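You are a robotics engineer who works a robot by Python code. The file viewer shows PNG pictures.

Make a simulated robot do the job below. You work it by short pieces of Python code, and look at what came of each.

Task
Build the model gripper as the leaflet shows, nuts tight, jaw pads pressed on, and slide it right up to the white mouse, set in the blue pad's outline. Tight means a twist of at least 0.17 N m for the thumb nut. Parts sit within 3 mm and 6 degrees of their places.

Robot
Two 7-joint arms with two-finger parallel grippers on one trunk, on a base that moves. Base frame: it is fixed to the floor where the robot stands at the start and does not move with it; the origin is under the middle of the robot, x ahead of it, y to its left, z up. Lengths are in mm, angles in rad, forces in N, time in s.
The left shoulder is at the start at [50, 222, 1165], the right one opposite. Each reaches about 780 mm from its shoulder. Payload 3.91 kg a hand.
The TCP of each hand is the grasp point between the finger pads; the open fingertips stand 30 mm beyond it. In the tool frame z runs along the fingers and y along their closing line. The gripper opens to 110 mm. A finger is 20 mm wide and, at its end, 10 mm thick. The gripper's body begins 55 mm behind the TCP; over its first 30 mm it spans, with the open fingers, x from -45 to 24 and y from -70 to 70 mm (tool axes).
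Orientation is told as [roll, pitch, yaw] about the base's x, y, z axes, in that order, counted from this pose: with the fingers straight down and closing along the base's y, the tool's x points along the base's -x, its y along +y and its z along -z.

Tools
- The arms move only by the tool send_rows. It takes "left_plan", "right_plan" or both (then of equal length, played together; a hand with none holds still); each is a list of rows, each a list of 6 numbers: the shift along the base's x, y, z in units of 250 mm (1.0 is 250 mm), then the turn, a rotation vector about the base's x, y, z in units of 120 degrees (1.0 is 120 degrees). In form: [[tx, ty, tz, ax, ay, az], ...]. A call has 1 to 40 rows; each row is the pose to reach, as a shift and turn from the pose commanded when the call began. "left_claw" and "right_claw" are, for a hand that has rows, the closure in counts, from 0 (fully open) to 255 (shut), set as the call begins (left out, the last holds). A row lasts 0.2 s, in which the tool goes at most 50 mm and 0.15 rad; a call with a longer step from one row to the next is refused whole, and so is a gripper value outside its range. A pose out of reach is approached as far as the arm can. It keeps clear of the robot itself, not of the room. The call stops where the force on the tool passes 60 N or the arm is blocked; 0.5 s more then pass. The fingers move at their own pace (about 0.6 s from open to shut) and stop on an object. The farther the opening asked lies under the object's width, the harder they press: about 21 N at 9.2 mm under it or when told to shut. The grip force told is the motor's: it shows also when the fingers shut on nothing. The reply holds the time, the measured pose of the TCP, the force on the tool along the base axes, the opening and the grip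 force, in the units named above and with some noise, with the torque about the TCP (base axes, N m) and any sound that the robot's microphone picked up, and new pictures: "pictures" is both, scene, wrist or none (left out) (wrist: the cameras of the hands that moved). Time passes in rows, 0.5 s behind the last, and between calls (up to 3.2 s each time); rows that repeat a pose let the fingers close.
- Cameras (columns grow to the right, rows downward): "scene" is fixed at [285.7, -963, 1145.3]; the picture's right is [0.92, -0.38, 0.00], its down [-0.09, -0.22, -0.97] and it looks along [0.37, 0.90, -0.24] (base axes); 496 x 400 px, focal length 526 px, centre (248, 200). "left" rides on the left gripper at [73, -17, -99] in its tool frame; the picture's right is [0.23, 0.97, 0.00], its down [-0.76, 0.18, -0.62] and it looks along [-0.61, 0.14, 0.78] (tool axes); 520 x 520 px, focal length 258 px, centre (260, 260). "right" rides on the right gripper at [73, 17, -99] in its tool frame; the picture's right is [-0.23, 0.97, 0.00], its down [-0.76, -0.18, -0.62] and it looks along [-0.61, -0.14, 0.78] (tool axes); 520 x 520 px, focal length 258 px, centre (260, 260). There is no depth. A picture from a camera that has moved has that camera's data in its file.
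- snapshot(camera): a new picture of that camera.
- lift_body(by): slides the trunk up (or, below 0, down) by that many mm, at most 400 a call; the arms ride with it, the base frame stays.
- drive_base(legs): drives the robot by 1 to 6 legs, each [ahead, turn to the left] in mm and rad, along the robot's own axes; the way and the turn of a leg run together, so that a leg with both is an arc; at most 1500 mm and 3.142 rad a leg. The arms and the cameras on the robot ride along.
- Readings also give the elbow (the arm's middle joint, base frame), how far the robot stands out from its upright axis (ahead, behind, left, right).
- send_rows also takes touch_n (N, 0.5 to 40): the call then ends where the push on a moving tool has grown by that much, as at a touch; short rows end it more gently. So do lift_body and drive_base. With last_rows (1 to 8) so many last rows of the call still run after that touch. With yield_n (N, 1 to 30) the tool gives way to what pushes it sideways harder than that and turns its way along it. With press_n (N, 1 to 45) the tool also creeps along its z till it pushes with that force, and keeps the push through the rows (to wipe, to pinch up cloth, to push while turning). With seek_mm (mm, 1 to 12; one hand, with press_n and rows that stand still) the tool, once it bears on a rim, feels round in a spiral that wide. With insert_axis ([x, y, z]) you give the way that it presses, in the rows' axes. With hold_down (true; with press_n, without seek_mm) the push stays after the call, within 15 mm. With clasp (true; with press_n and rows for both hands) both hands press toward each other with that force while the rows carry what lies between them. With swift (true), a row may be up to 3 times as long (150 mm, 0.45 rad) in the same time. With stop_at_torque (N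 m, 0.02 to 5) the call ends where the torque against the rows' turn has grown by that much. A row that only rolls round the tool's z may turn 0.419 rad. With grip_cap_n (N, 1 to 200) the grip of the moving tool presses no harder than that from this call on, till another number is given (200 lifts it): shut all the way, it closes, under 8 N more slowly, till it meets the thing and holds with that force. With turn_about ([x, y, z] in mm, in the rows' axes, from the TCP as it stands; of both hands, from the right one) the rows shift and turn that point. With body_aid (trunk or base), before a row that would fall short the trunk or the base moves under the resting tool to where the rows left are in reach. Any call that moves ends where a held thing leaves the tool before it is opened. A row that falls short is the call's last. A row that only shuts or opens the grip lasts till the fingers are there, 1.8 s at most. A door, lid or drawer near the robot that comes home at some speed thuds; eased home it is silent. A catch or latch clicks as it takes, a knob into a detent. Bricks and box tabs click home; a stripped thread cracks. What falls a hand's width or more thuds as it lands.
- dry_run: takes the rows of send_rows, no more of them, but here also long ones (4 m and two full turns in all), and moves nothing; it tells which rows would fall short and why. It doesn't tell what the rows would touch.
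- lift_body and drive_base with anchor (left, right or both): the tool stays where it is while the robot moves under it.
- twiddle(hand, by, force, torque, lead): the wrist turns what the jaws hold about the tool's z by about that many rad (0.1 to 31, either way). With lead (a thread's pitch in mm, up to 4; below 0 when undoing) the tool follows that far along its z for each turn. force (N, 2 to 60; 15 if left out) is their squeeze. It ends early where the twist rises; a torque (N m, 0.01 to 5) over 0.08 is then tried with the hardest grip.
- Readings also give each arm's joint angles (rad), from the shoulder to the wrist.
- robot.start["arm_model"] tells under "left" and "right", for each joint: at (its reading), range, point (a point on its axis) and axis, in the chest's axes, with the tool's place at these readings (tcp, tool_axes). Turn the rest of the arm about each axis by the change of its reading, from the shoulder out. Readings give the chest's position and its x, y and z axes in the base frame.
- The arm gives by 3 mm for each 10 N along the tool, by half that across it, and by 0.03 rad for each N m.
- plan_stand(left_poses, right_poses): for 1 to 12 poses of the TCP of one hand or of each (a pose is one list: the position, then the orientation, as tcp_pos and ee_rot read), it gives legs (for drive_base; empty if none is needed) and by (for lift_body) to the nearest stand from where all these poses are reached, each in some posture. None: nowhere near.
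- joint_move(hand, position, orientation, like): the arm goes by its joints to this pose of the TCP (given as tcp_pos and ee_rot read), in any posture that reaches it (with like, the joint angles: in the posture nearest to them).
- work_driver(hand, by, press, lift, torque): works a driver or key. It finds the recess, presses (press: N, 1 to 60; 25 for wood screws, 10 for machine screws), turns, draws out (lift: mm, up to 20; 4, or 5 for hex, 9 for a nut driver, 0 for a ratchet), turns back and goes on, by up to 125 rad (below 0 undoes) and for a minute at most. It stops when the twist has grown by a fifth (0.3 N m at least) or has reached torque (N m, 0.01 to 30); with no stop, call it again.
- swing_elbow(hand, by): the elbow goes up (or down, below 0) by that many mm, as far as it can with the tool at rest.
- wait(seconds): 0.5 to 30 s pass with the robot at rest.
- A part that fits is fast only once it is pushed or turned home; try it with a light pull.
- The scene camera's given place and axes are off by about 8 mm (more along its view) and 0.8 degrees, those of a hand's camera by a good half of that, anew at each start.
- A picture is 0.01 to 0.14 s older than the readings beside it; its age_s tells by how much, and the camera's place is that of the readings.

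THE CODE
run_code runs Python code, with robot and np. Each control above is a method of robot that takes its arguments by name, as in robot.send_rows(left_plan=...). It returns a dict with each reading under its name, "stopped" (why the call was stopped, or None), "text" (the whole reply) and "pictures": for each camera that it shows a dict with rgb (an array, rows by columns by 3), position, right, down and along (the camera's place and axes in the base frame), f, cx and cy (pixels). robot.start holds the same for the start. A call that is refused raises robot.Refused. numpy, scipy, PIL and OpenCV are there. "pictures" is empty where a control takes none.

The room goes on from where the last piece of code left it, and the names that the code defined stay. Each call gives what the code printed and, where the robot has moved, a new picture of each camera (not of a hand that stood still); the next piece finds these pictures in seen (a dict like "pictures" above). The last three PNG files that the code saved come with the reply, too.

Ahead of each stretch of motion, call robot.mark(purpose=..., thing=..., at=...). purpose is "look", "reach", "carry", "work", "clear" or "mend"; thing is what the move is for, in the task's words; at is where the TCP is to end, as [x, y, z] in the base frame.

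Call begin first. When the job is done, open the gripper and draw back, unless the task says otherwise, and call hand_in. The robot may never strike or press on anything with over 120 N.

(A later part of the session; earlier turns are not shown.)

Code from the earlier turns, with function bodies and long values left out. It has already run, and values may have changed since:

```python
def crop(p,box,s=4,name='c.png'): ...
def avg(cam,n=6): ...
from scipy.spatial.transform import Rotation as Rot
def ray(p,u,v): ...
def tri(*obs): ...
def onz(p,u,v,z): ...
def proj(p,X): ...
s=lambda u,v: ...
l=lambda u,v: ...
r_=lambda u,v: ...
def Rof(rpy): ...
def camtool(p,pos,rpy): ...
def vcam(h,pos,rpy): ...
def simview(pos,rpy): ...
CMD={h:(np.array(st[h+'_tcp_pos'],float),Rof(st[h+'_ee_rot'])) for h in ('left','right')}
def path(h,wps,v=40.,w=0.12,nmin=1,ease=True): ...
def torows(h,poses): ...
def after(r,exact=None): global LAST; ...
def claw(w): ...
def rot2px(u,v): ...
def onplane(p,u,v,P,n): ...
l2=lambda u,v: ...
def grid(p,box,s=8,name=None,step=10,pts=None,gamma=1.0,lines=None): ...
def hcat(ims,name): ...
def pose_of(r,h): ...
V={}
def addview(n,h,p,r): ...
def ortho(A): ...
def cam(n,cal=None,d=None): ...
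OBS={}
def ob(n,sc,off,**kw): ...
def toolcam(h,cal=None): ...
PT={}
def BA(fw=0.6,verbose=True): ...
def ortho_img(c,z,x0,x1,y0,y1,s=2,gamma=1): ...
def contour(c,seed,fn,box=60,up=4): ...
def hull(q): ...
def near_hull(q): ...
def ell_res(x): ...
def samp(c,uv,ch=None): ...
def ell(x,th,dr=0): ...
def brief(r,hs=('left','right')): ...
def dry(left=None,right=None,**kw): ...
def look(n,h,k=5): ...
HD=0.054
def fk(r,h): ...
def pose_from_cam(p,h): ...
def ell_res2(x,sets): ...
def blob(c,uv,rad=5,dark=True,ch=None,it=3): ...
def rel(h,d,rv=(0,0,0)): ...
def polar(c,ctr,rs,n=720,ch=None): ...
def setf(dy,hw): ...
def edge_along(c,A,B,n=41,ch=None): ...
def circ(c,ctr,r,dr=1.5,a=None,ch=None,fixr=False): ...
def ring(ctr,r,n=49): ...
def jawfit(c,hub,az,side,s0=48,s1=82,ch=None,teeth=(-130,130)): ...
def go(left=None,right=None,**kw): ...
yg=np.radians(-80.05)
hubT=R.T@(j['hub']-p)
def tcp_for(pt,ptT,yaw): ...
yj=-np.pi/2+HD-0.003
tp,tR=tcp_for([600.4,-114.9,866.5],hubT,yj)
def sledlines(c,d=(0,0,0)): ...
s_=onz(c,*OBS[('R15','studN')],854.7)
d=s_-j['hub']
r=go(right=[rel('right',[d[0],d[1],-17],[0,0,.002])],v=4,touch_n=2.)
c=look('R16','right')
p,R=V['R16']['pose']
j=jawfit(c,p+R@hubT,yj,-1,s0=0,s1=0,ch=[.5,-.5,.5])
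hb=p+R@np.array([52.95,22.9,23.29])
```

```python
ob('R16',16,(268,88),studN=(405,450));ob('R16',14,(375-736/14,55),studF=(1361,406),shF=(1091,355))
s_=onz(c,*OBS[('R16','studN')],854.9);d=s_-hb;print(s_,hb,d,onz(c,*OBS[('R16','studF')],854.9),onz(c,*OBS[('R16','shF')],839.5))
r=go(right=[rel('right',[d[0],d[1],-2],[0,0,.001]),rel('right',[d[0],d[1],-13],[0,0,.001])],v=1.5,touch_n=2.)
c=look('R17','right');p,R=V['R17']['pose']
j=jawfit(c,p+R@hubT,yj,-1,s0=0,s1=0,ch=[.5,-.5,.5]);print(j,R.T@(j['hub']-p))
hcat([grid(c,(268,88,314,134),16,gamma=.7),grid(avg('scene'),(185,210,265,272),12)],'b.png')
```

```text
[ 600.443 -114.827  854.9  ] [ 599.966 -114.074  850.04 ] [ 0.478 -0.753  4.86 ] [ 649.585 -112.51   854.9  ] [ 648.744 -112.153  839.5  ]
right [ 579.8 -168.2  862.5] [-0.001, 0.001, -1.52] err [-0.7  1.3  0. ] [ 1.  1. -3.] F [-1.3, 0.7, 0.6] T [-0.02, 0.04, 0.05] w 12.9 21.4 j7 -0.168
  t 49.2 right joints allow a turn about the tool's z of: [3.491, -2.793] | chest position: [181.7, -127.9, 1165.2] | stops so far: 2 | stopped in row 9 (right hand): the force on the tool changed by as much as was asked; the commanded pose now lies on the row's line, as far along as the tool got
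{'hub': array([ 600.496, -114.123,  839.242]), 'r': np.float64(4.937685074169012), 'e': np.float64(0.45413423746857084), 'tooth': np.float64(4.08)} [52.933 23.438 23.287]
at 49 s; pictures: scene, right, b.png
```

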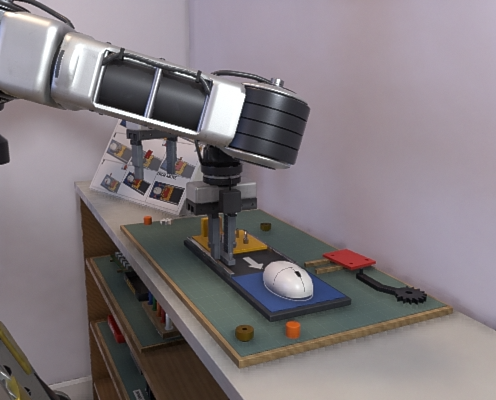

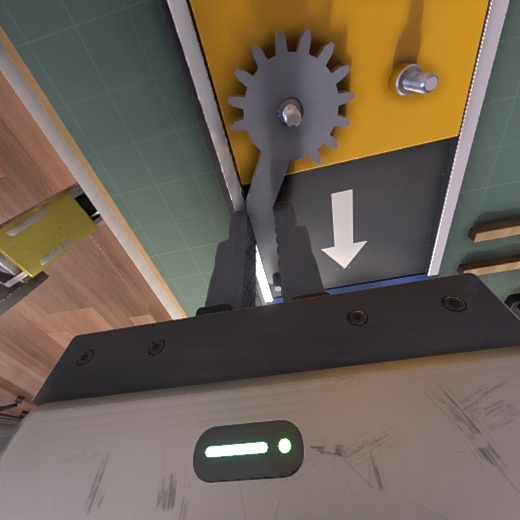

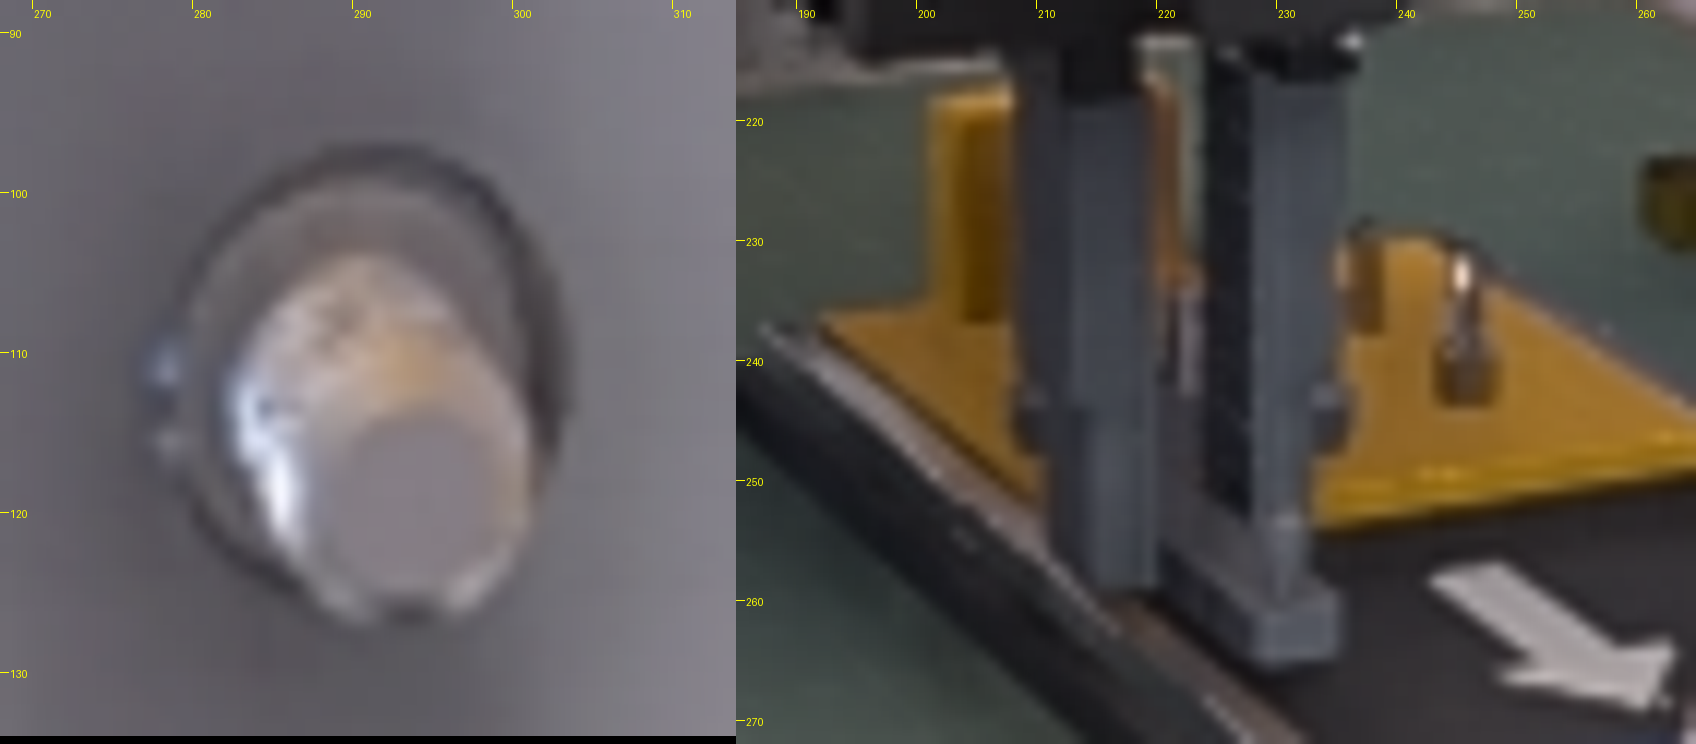

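```python
def torows(h,poses):
    p0,R0_=CMD[h];out=[];prev=np.zeros(3)
    for p,R in poses:
        v=Rot.from_matrix(R@R0_.T).as_rotvec();n=np.linalg.norm(v)
        if n>1e-6: v=min((v,v-v/n*2*np.pi),key=lambda q:np.linalg.norm(q-prev))
        prev=v;out.append([float(x) for x in np.r_[(p-p0)/250,v/(2*np.pi/3)]])
    return out
ob('R17',16,(268,88),studN=(412,505))
robot.mark(purpose='clear',thing='grey jaw',at=[585,-172,920])
r=go(right=[rel('right',[-.4,.6,0])],rw=30)
r=go(right=[rel('right',[0,0,30]),([588,-174,922],[0,0,yj-.1])],v=30)
c=look('R18','right');j=jawfit(c,[600.6,-114.9,839],yj,-1,s0=0,s1=0,ch=[0,0,1]);print(j)
grid(c,(200,0,450,280),5,'a.png',step=20,lines=sledlines(c))
yb=np.radians(91.3)-2*np.pi
wp=[([640,-232,945],[0,0,-2.7]),([705,-295,945],[0,0,-3.8]),([781.2,-333.8,880],[0,0,yb])]
if dry(right=wp,w=.145):
    robot.mark(purpose='reach',thing='black jaw',at=[781,-334,842])
    r=go(right=wp,w=.145,rw=36)
    c=look('R19','right');j=jawfit(c,PT['bhub'],yb,1,ch=[0,1,0]);print(j)
    grid(c,(130,0,430,320),4,'b.png',step=20,gamma=.7,lines=[proj(c,ring(j['hub'],j['r']))])
```

```text
right [ 580.4 -170.   862.6] [-0.001, 0.001, -1.52] err [ 0.3 -1.1  0.1] [ 1.  1. -3.] F [-0.3, -0.4, -0.4] T [0.02, -0.04, 0.05] w 30.2 0.0 j7 -0.168
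  t 49.7 right joints allow a turn about the tool's z of: [3.491, -2.793] | chest position: [181.8, -127.9, 1165.2] | stops so far: 2
right [ 589.5 -174.3  923.2] [0.001, 0.003, -1.621] err [ 1.5 -0.3  1.2] [ 3. -1. -1.] F [-0.3, -0.1, -0.7] T [-0.01, -0.04, 0.0] w 30.2 0.1 j7 -0.075
  t 50.9 right joints allow a turn about the tool's z of: [3.142, -2.793] | chest position: [181.7, -127.9, 1165.2] | stops so far: 2
{'hub': array([ 600.65 , -115.055,  839.   ]), 'r': np.float64(4.034367316883921), 'e': np.float64(0.29723108380010865), 'tooth': np.float64(1.93)}
23 every row is in reach
right [ 780.6 -333.7  880.8] [0.004, -0.006, 1.585] err [-0.6  0.1  0.8] [ 6.  4. -8.] F [-0.9, 0.2, -0.2] T [0.01, 0.0, -0.01] w 36.0 0.0 j7 2.093
  t 55.9 right joints allow a turn about the tool's z of: [0.873, -5.061] | chest position: [181.5, -127.7, 1165.9] | stops so far: 2
{'hub': array([ 804.99 , -385.431,  818.762]), 'r': np.float64(5.405386097929053), 'e': np.float64(0.03720984343778211), 'in': (np.float64(-271.01), np.float64(17.74)), 'out': (np.float64(-268.61), np.float64(29.95)), 'tooth': np.float64(-1.05)}
at 56 s; pictures: scene, right, a.png, b.png
```

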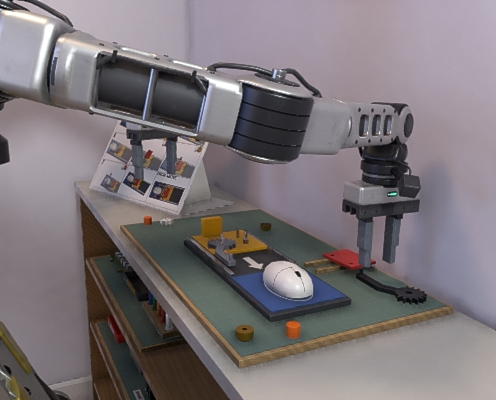

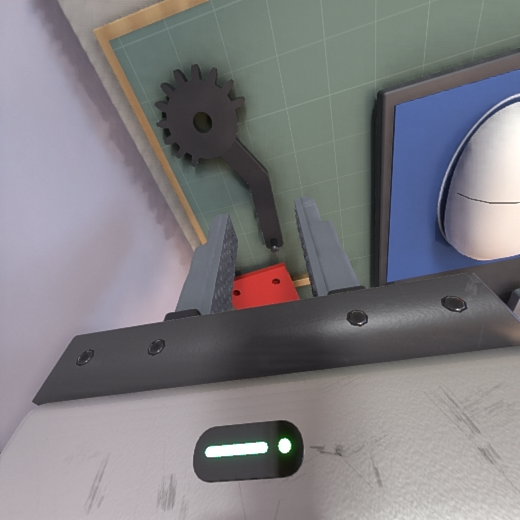

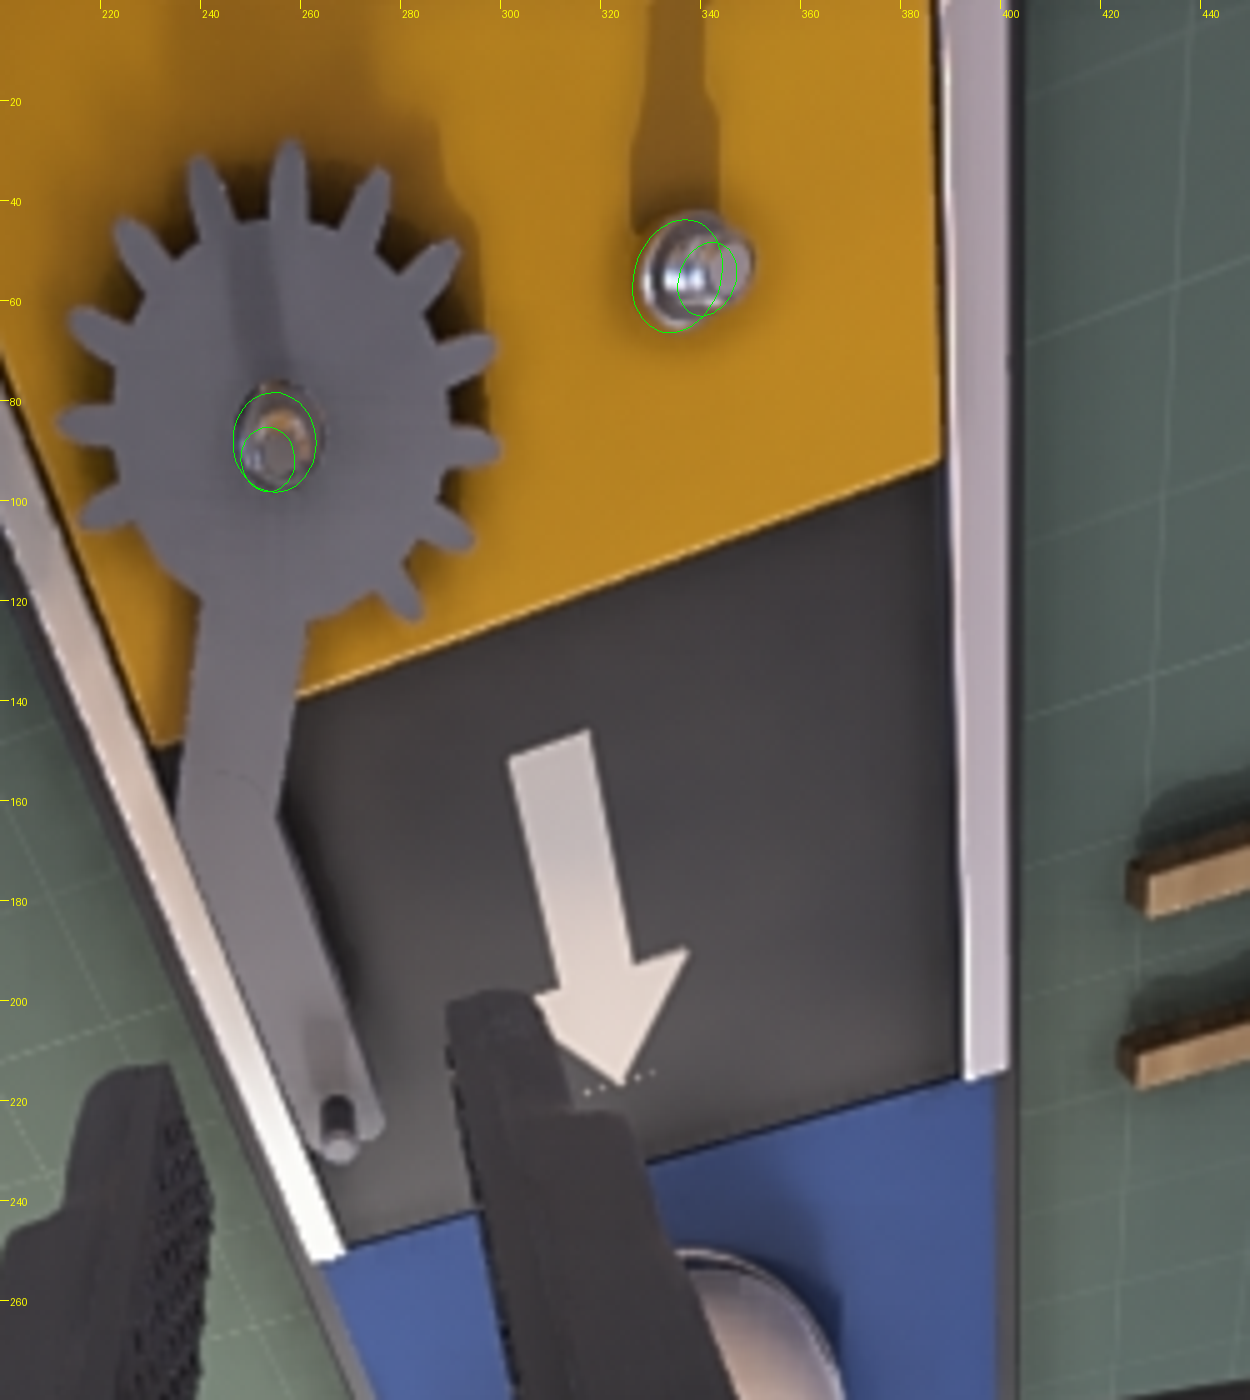

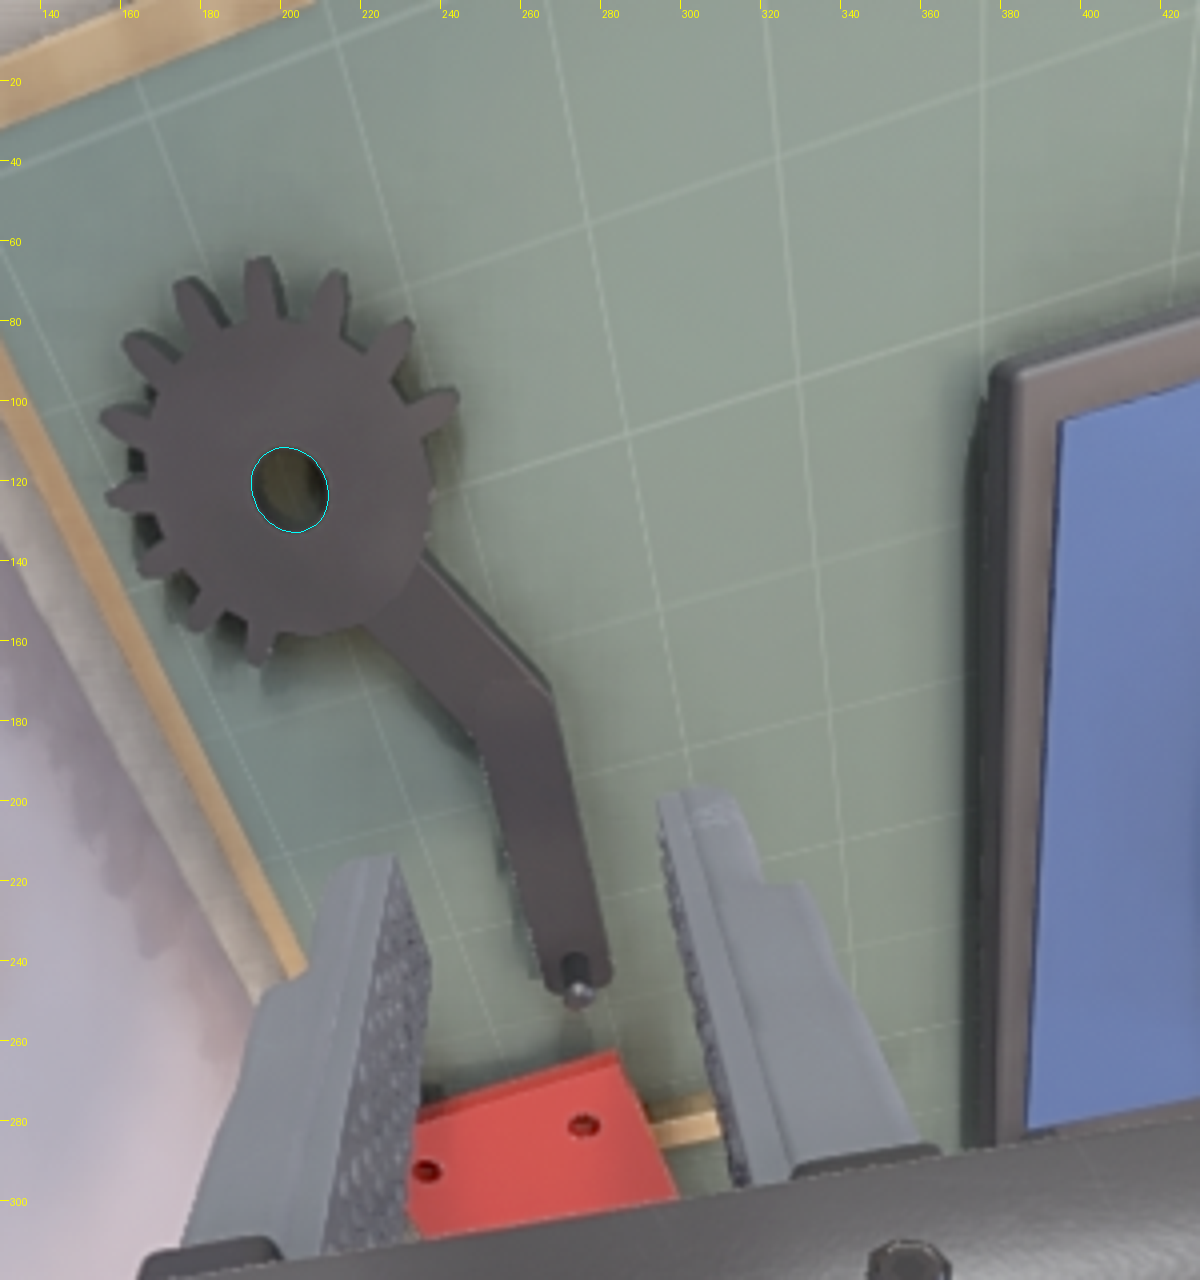

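```python
ob('R19',4,(130,0),blF=(1058,422),cB=(584,1126),cP=(427,1171));OBS[('R19','bhub')]=tuple(proj(c,j['hub']))
ob('R18',5,(200,0),studN=(273,453),studF=(723,272),slF=(941,461),slN=(155,750),atn=(507,758),atf=(590,729),ahf=(691,946))
OBS[('R13','ghub')]=tuple(proj(cam('R13'),[778.349,-50.183,818.681]))
yb=np.radians(91.4)-2*np.pi
r=go(right=[([780.9,-333.2,860],[0,0,yb+.003]),([780.9,-333.2,842.5],[0,0,yb+.003])],v=5,touch_n=2.5)
c=look('R20','right');j=jawfit(c,PT['bhub'],yb,1,s1=70,ch=[1,-1,0]);print(j);OBS[('R20','bhub')]=tuple(proj(c,circ(c,PT['bhub'],5.4)[0]))
r=go(right=[rel('right',[0,0,.3])],rw=0,hold=3)
look('R21','right')
BA(fw=.4)
for k in ('studN','studF','shN','shF','pin','slN','slF','ghub','bhub','nutF','padL','ahf','cB','cP','cG'): print(k,PT[k].round(2))
c=cam('R18');g=onz(c,200+341/5,1146/5,PT['slN'][2]+19.7)-onz(c,*OBS[('R18','studN')],PT['studN'][2]);print('grey pin',g,np.degrees(np.arctan2(g[1],g[0])+np.arctan2(23,90.4)))
g=PT['gpin']-PT['ghub'];print(np.hypot(*g[:2]),np.degrees(np.arctan2(g[1],g[0])))
c=cam('R21');hb,r_,e=circ(c,PT['bhub'],5.4);p,R=V['R21']['pose'];hubT=R.T@(hb-p);print('hub in tool',hubT,r_,e)
grid(c,(100,30,330,310),4,'a.png',step=20,gamma=.7,lines=[proj(c,ring(hb,r_))])
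```

```text
right [ 781.6 -334.   844.6] [0.003, -0.004, 1.598] err [ 0.7 -0.8  2.1] [ 4.  3. -0.] F [0.0, 0.1, 0.8] T [-0.02, 0.01, -0.03] w 36.0 0.0 j7 2.054
  t 58.1 right joints allow a turn about the tool's z of: [0.873, -5.061] | chest position: [181.5, -127.7, 1165.9] | stops so far: 2
{'hub': array([ 806.365, -385.034,  818.762]), 'r': np.float64(5.41012547009015), 'e': np.float64(0.06490141899388702), 'in': (np.float64(-268.7), np.float64(16.51)), 'out': (np.float64(-268.78), np.float64(30.48)), 'tooth': np.float64(-10.34)}
right [ 781.1 -335.2  845.5] [0.003, -0.004, 1.598] err [ 0.2 -2.   2.7] [ 4.  3. -0.] F [0.6, -0.2, -0.1] T [0.04, 0.03, 0.0] w 13.0 21.2 j7 2.054
  t 59.3 left_mean force: [0.11, 0.1, -0.12] | right_mean force: [0.03, -0.1, -0.44] | right joints allow a turn about the tool's z of: [0.873, -5.061] | chest position: [181.5, -127.7, 1165.9] | stops so far: 2
rms 0.2973401277537362 big [(('L3', 'ahn'), array([-1.2, -0.3])), (('R3', 'ahf'), array([ 1.2, -0.6])), (('R3', 'studN'), array([-0.4,  0.9])), (('R3', 'blF'), array([ 1.1, -0.5])), (('R0', 'ahf'), array([ 0.2, -1. ]))]
fing [-0.2 -0.2  0.  -0.3  0.1  0.2 -0.3  0.   0.2 -0.   0.1  0.5  0.2 -0.1 -0.2 -0.6  0.5  0.4 -0.4 -0.  -0.1 -0.1  0.3  0.2 -0.1  0.   0.   0.4]
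left [ 0.94 -2.83  3.25  8.31 -2.23  1.06 -0.15] [0.25 0.23 0.25 1.07 1.22 0.93 0.28]
right [ 1.71 -3.6  -2.64 -4.61  1.06 -2.28  0.09] [0.23 0.2  0.28 1.07 1.11 0.87 0.26]
scene [  5.09 -15.99   0.89  -4.86  -5.57   0.39  -0.  ] [1.49 1.33 1.7  1.25 2.08 1.19 0.5 ]
studN [ 600.25 -114.73  854.85]
studF [ 649.15 -112.12  854.87]
shN [ 600.95 -114.68  839.58]
shF [ 648.91 -112.08  838.99]
pin [647.07 -75.54 848.22]
slN [ 572.68 -146.3   830.84]
slF [ 680.21 -140.34  831.1 ]
ghub [778.59 -50.1  818.92]
bhub [ 805.66 -385.42  819.02]
nutF [745.28   9.36 825.08]
padL [519.51 146.94 826.54]
ahf [ 645.63 -200.69  823.82]
cB [ 785.63 -258.43  823.57]
cP [ 821.59 -252.62  823.57]
cG [ 777.7  -210.6   823.54]
grey pin [-15.892 -91.068  -4.31 ] -85.62426938025608
93.17000477583007 -94.33207589838887
hub in tool [ 51.847 -23.339  26.207] 5.477347588944145 0.02364839408696806
at 59 s; pictures: scene, right, a.png
```

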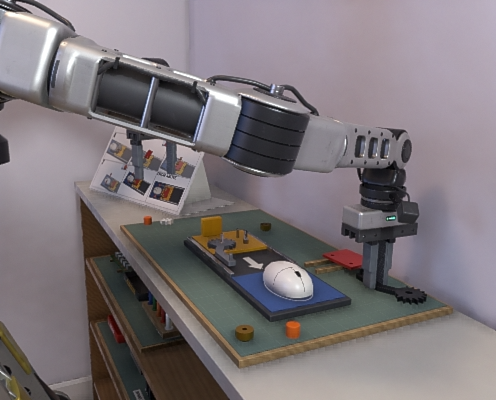

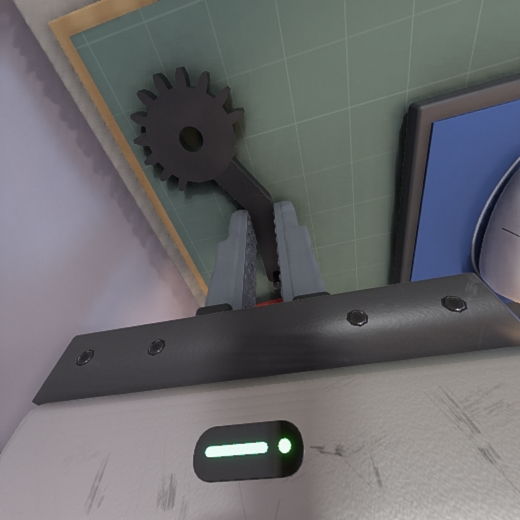

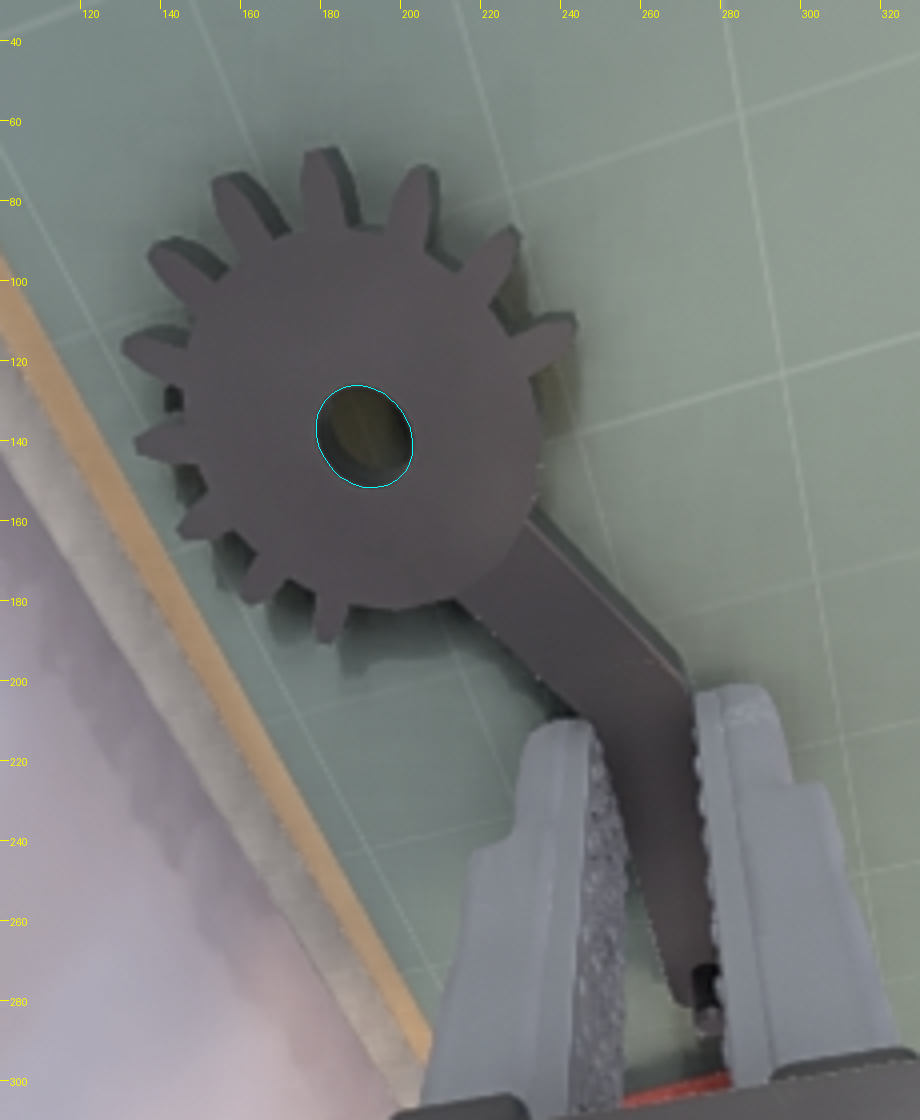

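```python
T=toolcam('right');hubT=T['position']+(hubT-T['position'])*5.425/5.477;print(hubT)
yj2=-np.pi/2+HD+0.002
tp,tR=tcp_for([649.1,-112.1,868],hubT,yj2);print(tp)
wp=[([779,-333,880],[0,0,yb]),([735,-290,930],[0,0,-4.1]),([690,-200,930],[0,0,-2.2]),(tp+[2,-2,15],[0,0,yj2-.1]),(tp,tR)]
if dry(right=wp,w=.145,v=30):
    robot.mark(purpose='carry',thing='black jaw',at=[float(tp[0]),float(tp[1]),864.])
    r=go(right=wp,w=.145,v=30,hold=1)
    c=look('R22','right');p,R=V['R22']['pose'];hb,r_,e=circ(c,p+R@hubT,5.4,ch=[0,0,1]);print(hb,r_,e,R.T@(hb-p))
    grid(c,(0,40,330,310),5,'a.png',step=20,gamma=.8,lines=sledlines(c)+[proj(c,ring(p+R@hubT,5.42))])
    hcat([grid(c,(170,112,220,162),15,gamma=.6),grid(avg('scene'),(200,200,280,272),11)],'b.png')
```

```text
[ 52.064 -22.988  24.993]
[ 674.966 -162.796  892.993]
25 every row is in reach
right [ 673.7 -164.2  894.9] [0.003, 0.001, -1.514] err [-1.3 -1.4  1.9] [ 1. -3.  1.] F [-0.1, -0.6, -0.4] T [0.0, -0.04, -0.01] w 12.9 21.0 j7 -0.457
  t 64.9 right joints allow a turn about the tool's z of: [3.491, -2.443] | chest position: [180.7, -127.7, 1164.7] | stops so far: 2
[ 647.63  -113.643  869.89 ] 5.127500682827982 0.1958873276302513 [ 51.931 -23.233  24.992]
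at 65 s; pictures: scene, right, a.png, b.png
```

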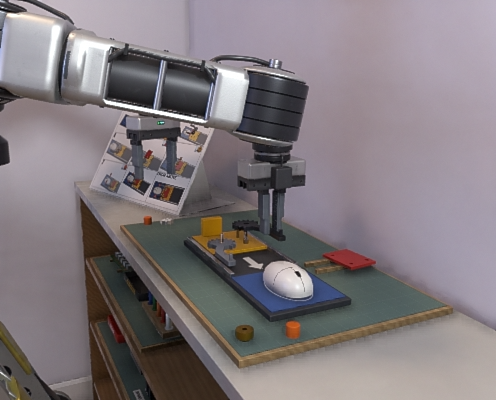

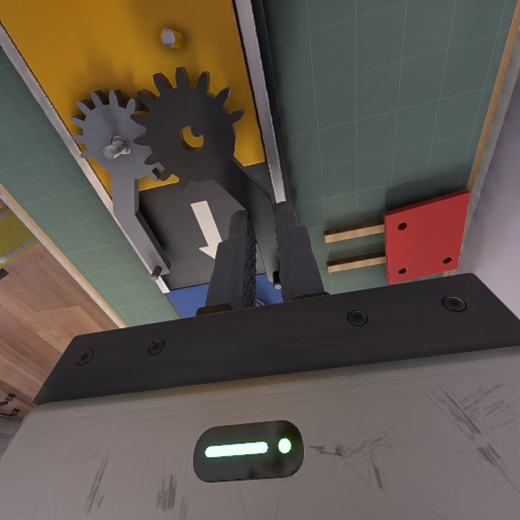

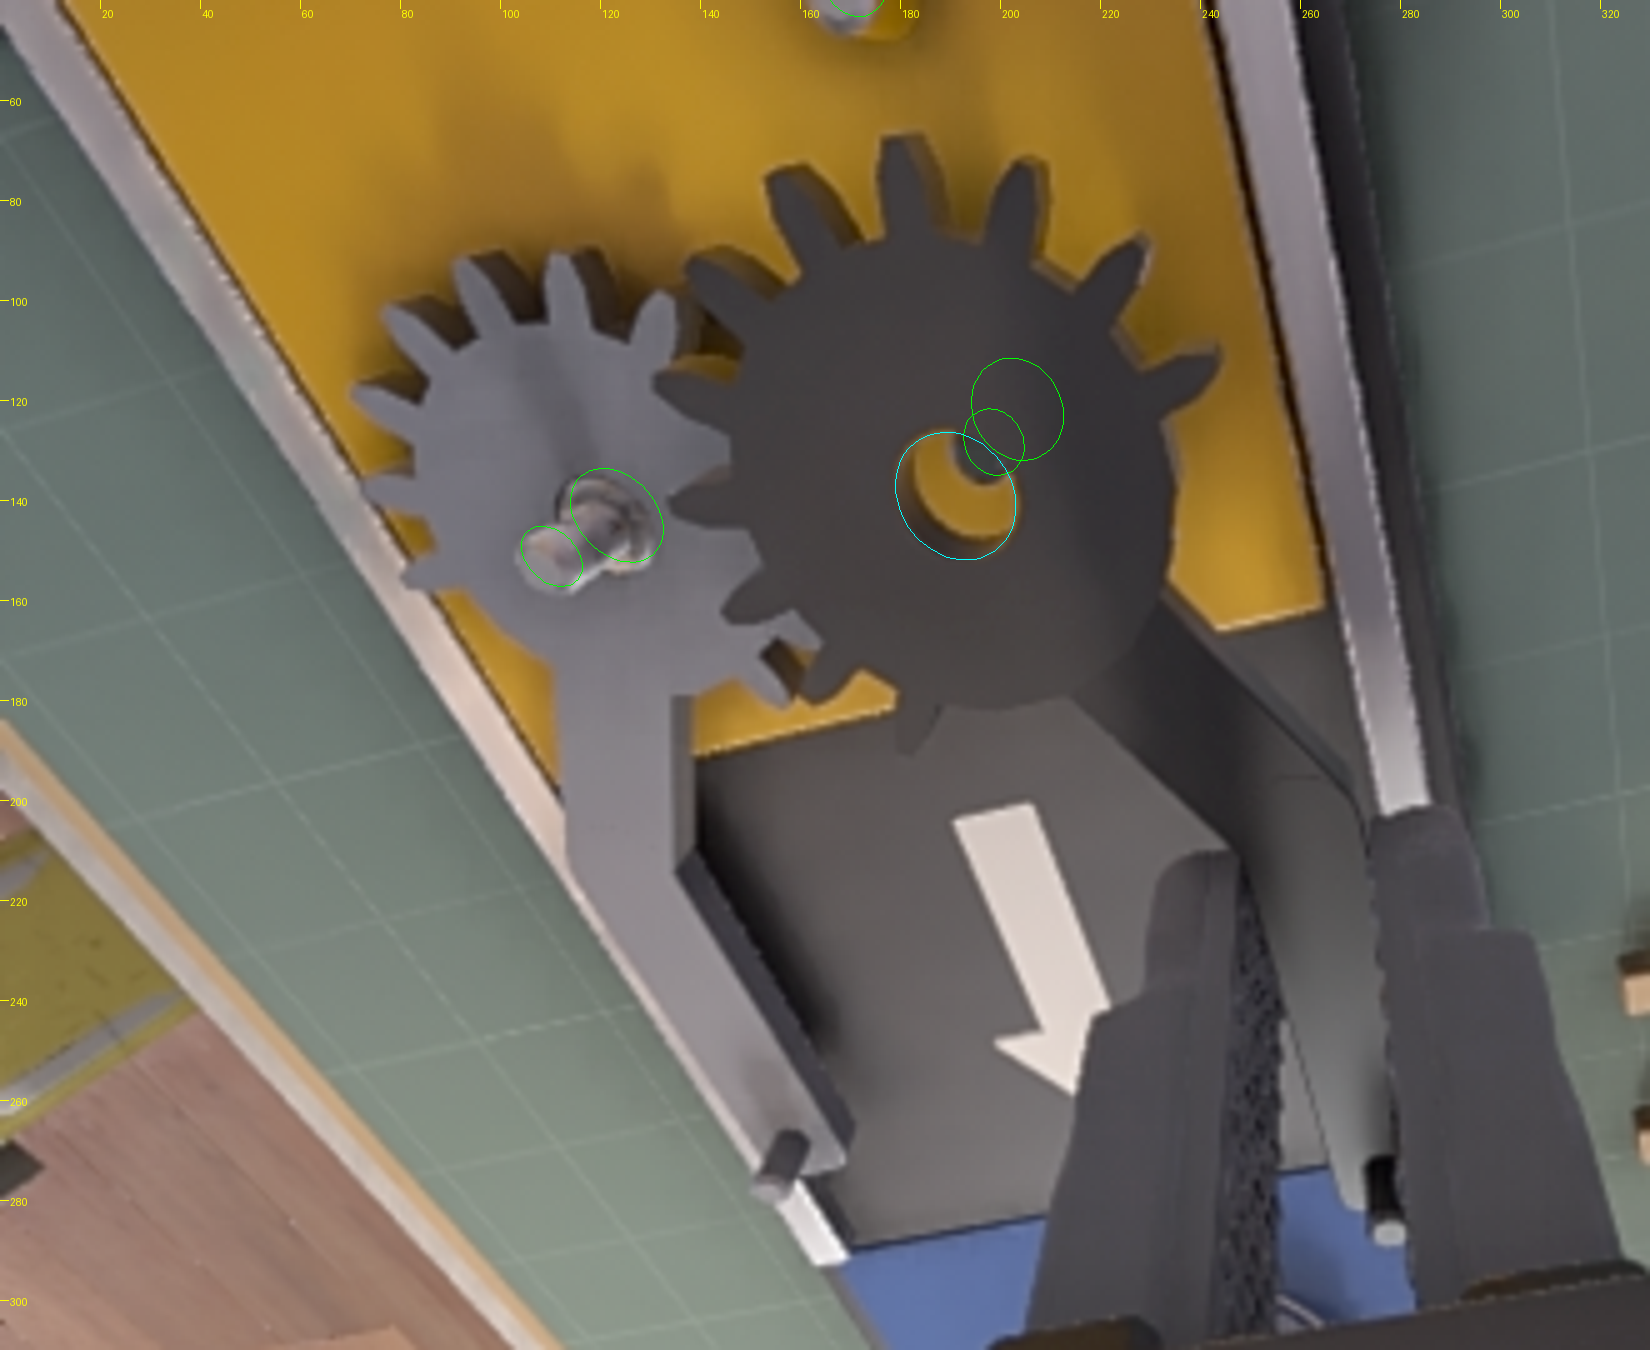

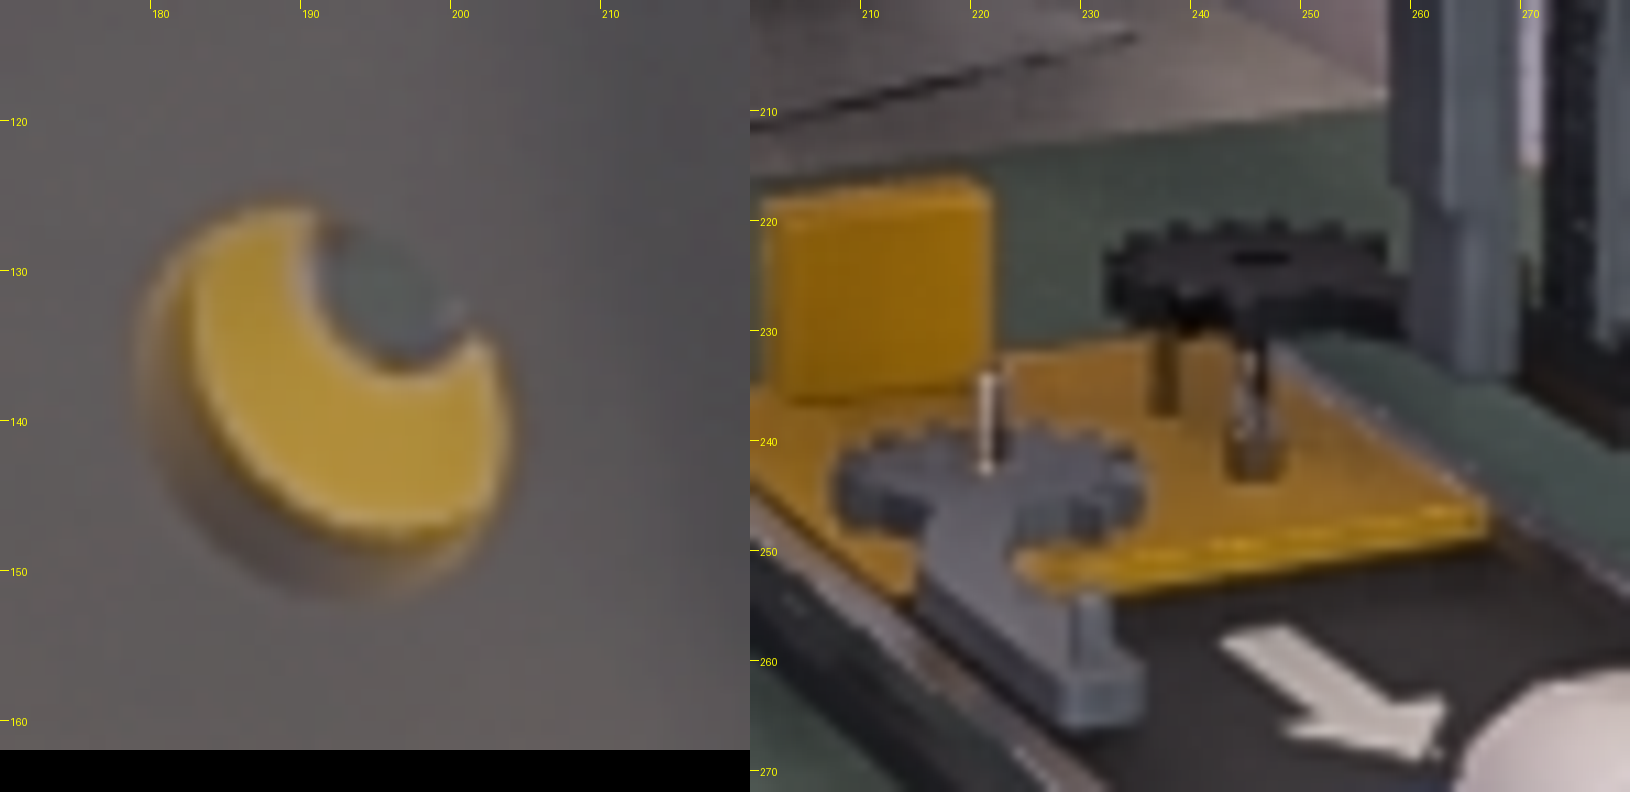

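```python
ob('R22',5,(0,40),studN=(545,563),shN=(607,526),slF=(1325,607),atn=(951,822),atf=(1031,801));ob('R22',15,(170,112),studF=(388,296))
for k in ('cB','cG','cP'): OBS[('R22',k)]=tuple(blob(c,proj(c,PT[k]),8,ch=[1,0,0]))
def line_az(c,A,B,w=3,ch=None,n=20):
    A=np.array(A,float);B=np.array(B,float);f=(B-A)/np.linalg.norm(B-A);l=np.array([-f[1],f[0],0]);X=A+(B-A)*np.linspace(0,1,n)[:,None]
    E=edge_along(c,X-l*w,X+l*w,ch=ch)-A;k=np.polyfit(E@f,E@l,1);return round(np.degrees(np.arctan2(f[1],f[0])+np.arctan(k[0])),2),round(float(np.mean(E@l)),2),round(float(np.std(np.polyval(k,E@f)-E@l)),2)
F=np.array([np.sin(HD),-np.cos(HD),0]);Lf=np.array([np.cos(HD),np.sin(HD),0])
def SP(a,l,z,o=None):
    o=(PT['studN']+PT['studF'])/2 if o is None else o
    return np.array([o[0],o[1],z])+F*a+Lf*l
for n in ('R18','R22'):
    cc=cam(n);print(n,'grey outer edge',line_az(cc,SP(45,-54,839),SP(85,-54,839),ch=[1,1,0]),'inner',line_az(cc,SP(48,-40,839),SP(90,-40,839)))
print('rail',line_az(cam('R18'),SP(35,55,829),SP(120,55,829)),line_az(cam('R11'),SP(35,55,829),SP(120,55,829)),line_az(cam('R11'),SP(35,-55,829),SP(120,-55,829)),'sled front',line_az(cam('R11'),SP(30,-45,831),SP(30,45,831),ch=[1,0,0]))
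g=onz(c,773/5,40+1191/5,850.6)-onz(c,*OBS[('R22','studN')],854.86);print('grey pin',g,np.degrees(np.arctan2(g[1],g[0])+np.arctan2(23,90.3)))
hb=p+R@hubT;g=onz(c,1389/5,40+1233/5,hb[2]+11.5)-hb;print('black pin',g,np.degrees(np.arctan2(g[1],g[0])-np.arctan2(23,90.3)))
s_=onz(c,*OBS[('R22','studF')],854.86);d=s_-hb;print(s_,hb,d)
```

```text
R18 grey outer edge (np.float64(-86.56), 0.21, 0.06) inner (np.float64(-88.04), 0.81, 0.79)
R22 grey outer edge (np.float64(-86.78), -2.55, 0.04) inner (np.float64(-85.84), -0.82, 0.06)
rail (np.float64(-86.81), 1.11, 0.1) (np.float64(-86.62), 0.66, 0.1) (np.float64(-86.82), -0.28, 0.09) sled front (np.float64(3.09), -0.04, 0.09)
grey pin [-16.557 -91.409  -4.26 ] -85.97701206970513
black pin [ 27.904 -88.29   11.5  ] -86.75041614005798
[ 647.237 -113.287  854.86 ] [ 647.868 -113.495  869.89 ] [ -0.63    0.208 -15.03 ]
at 65 s; pictures: none, as the robot has not moved
```

```python
r=go(right=[rel('right',[-.8,0,-5]),rel('right',[-.8,0,-19.5])],v=4,touch_n=2.)
c=look('R23','right');p,R=V['R23']['pose'];hb=p+R@hubT
hcat([grid(c,(168,115,214,161),16,gamma=.7,lines=[proj(c,ring([*hb[:2],854.86],3))]),grid(c,(80,100,170,190),9,gamma=.8,lines=sledlines(c))],'b.png');print(hb)
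grid(c,(140,10,190,60),14,'a.png',lines=sledlines(c))
```

```text
right [ 675.9 -161.8  877.1] [0.001, -0.001, -1.517] err [1.7 1.  3.6] [-1. -1. -2.] F [-0.8, -0.1, 0.0] T [0.0, 0.02, 0.03] w 13.0 21.0 j7 -0.461
  t 66.4 right joints allow a turn about the tool's z of: [3.491, -2.443] | chest position: [180.8, -127.7, 1164.7] | stops so far: 2
[ 650.172 -111.071  852.032]
at 66 s; pictures: scene, right, b.png, a.png
```

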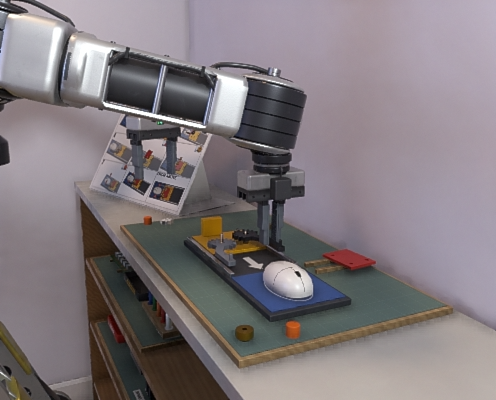

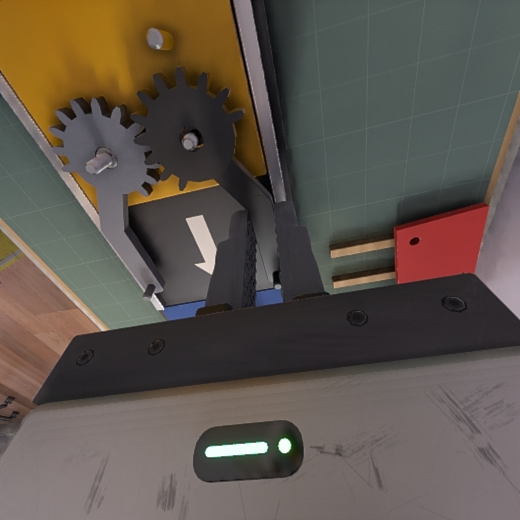

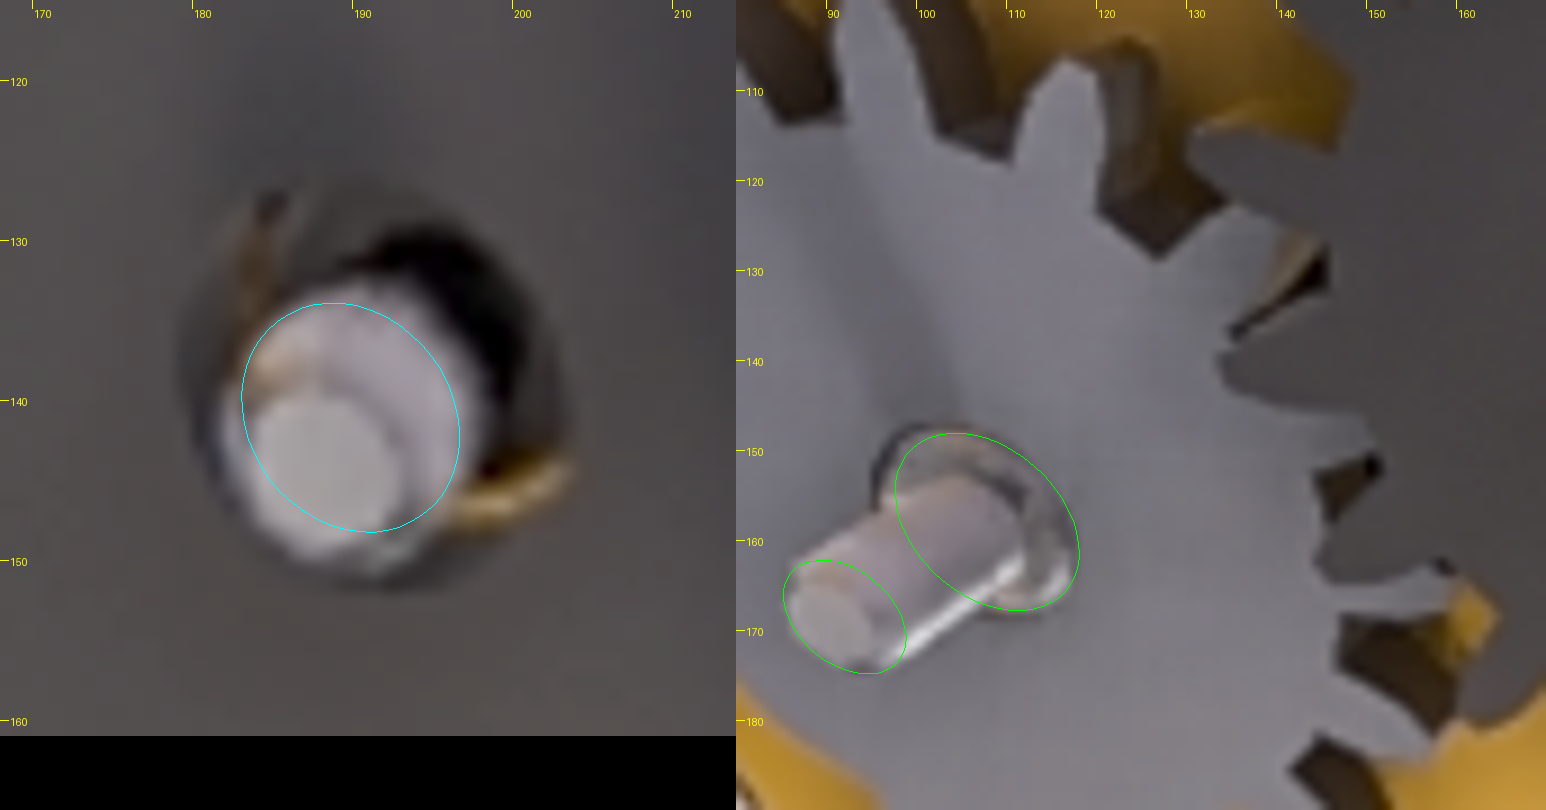

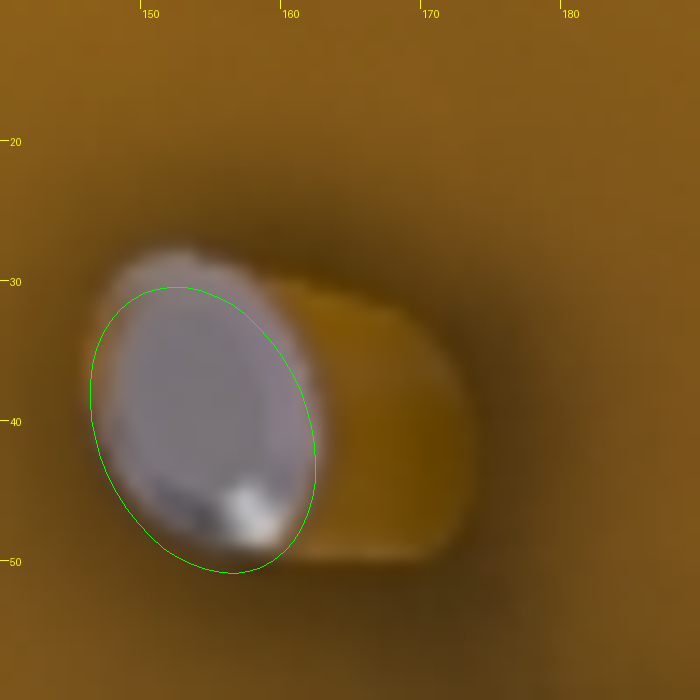

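```python
ob('R23',16,(168,115),studF=(324,467));ob('R23',9,(80-736/9,100),studN=(830,624),shN=(980,520));ob('R23',14,(140,10),pin=(192,397))
s_=onz(c,*OBS[('R23','studF')],854.9);d=s_-hb;print(s_,d,onz(c,*OBS[('R23','studN')],854.9),onz(c,*OBS[('R23','pin')],848.6))
r=go(right=[rel('right',[d[0],d[1],-2]),rel('right',[d[0],d[1],-16])],v=1.5,touch_n=2.)
c=look('R24','right');p,R=V['R24']['pose'];hb=p+R@hubT;print(hb)
hcat([grid(c,(60,90,220,200),7,gamma=.7,lines=[proj(c,ring([*hb[:2],854.86],3))]),grid(avg('scene'),(205,215,275,272),8)],'b.png')
```

```text
[ 649.017 -112.131  854.9  ] [-1.156 -1.06   2.868] [ 599.317 -114.873  854.9  ] [647.184 -74.816 848.6  ]
right [ 672.4 -162.7  872.4] [0.001, -0.001, -1.517] err [-1.   0.8  0.2] [-1. -1. -2.] F [-0.2, 0.1, 0.0] T [0.04, 0.05, 0.01] w 13.0 21.7 j7 -0.457
  t 67.8 right joints allow a turn about the tool's z of: [3.491, -2.443] | chest position: [180.7, -127.7, 1164.7] | stops so far: 2 | stopped in row 5 (right hand): the force on the tool changed by as much as was asked; the commanded pose now lies on the row's line, as far along as the tool got
[ 646.672 -111.971  847.332]
at 68 s; pictures: scene, b.png
```

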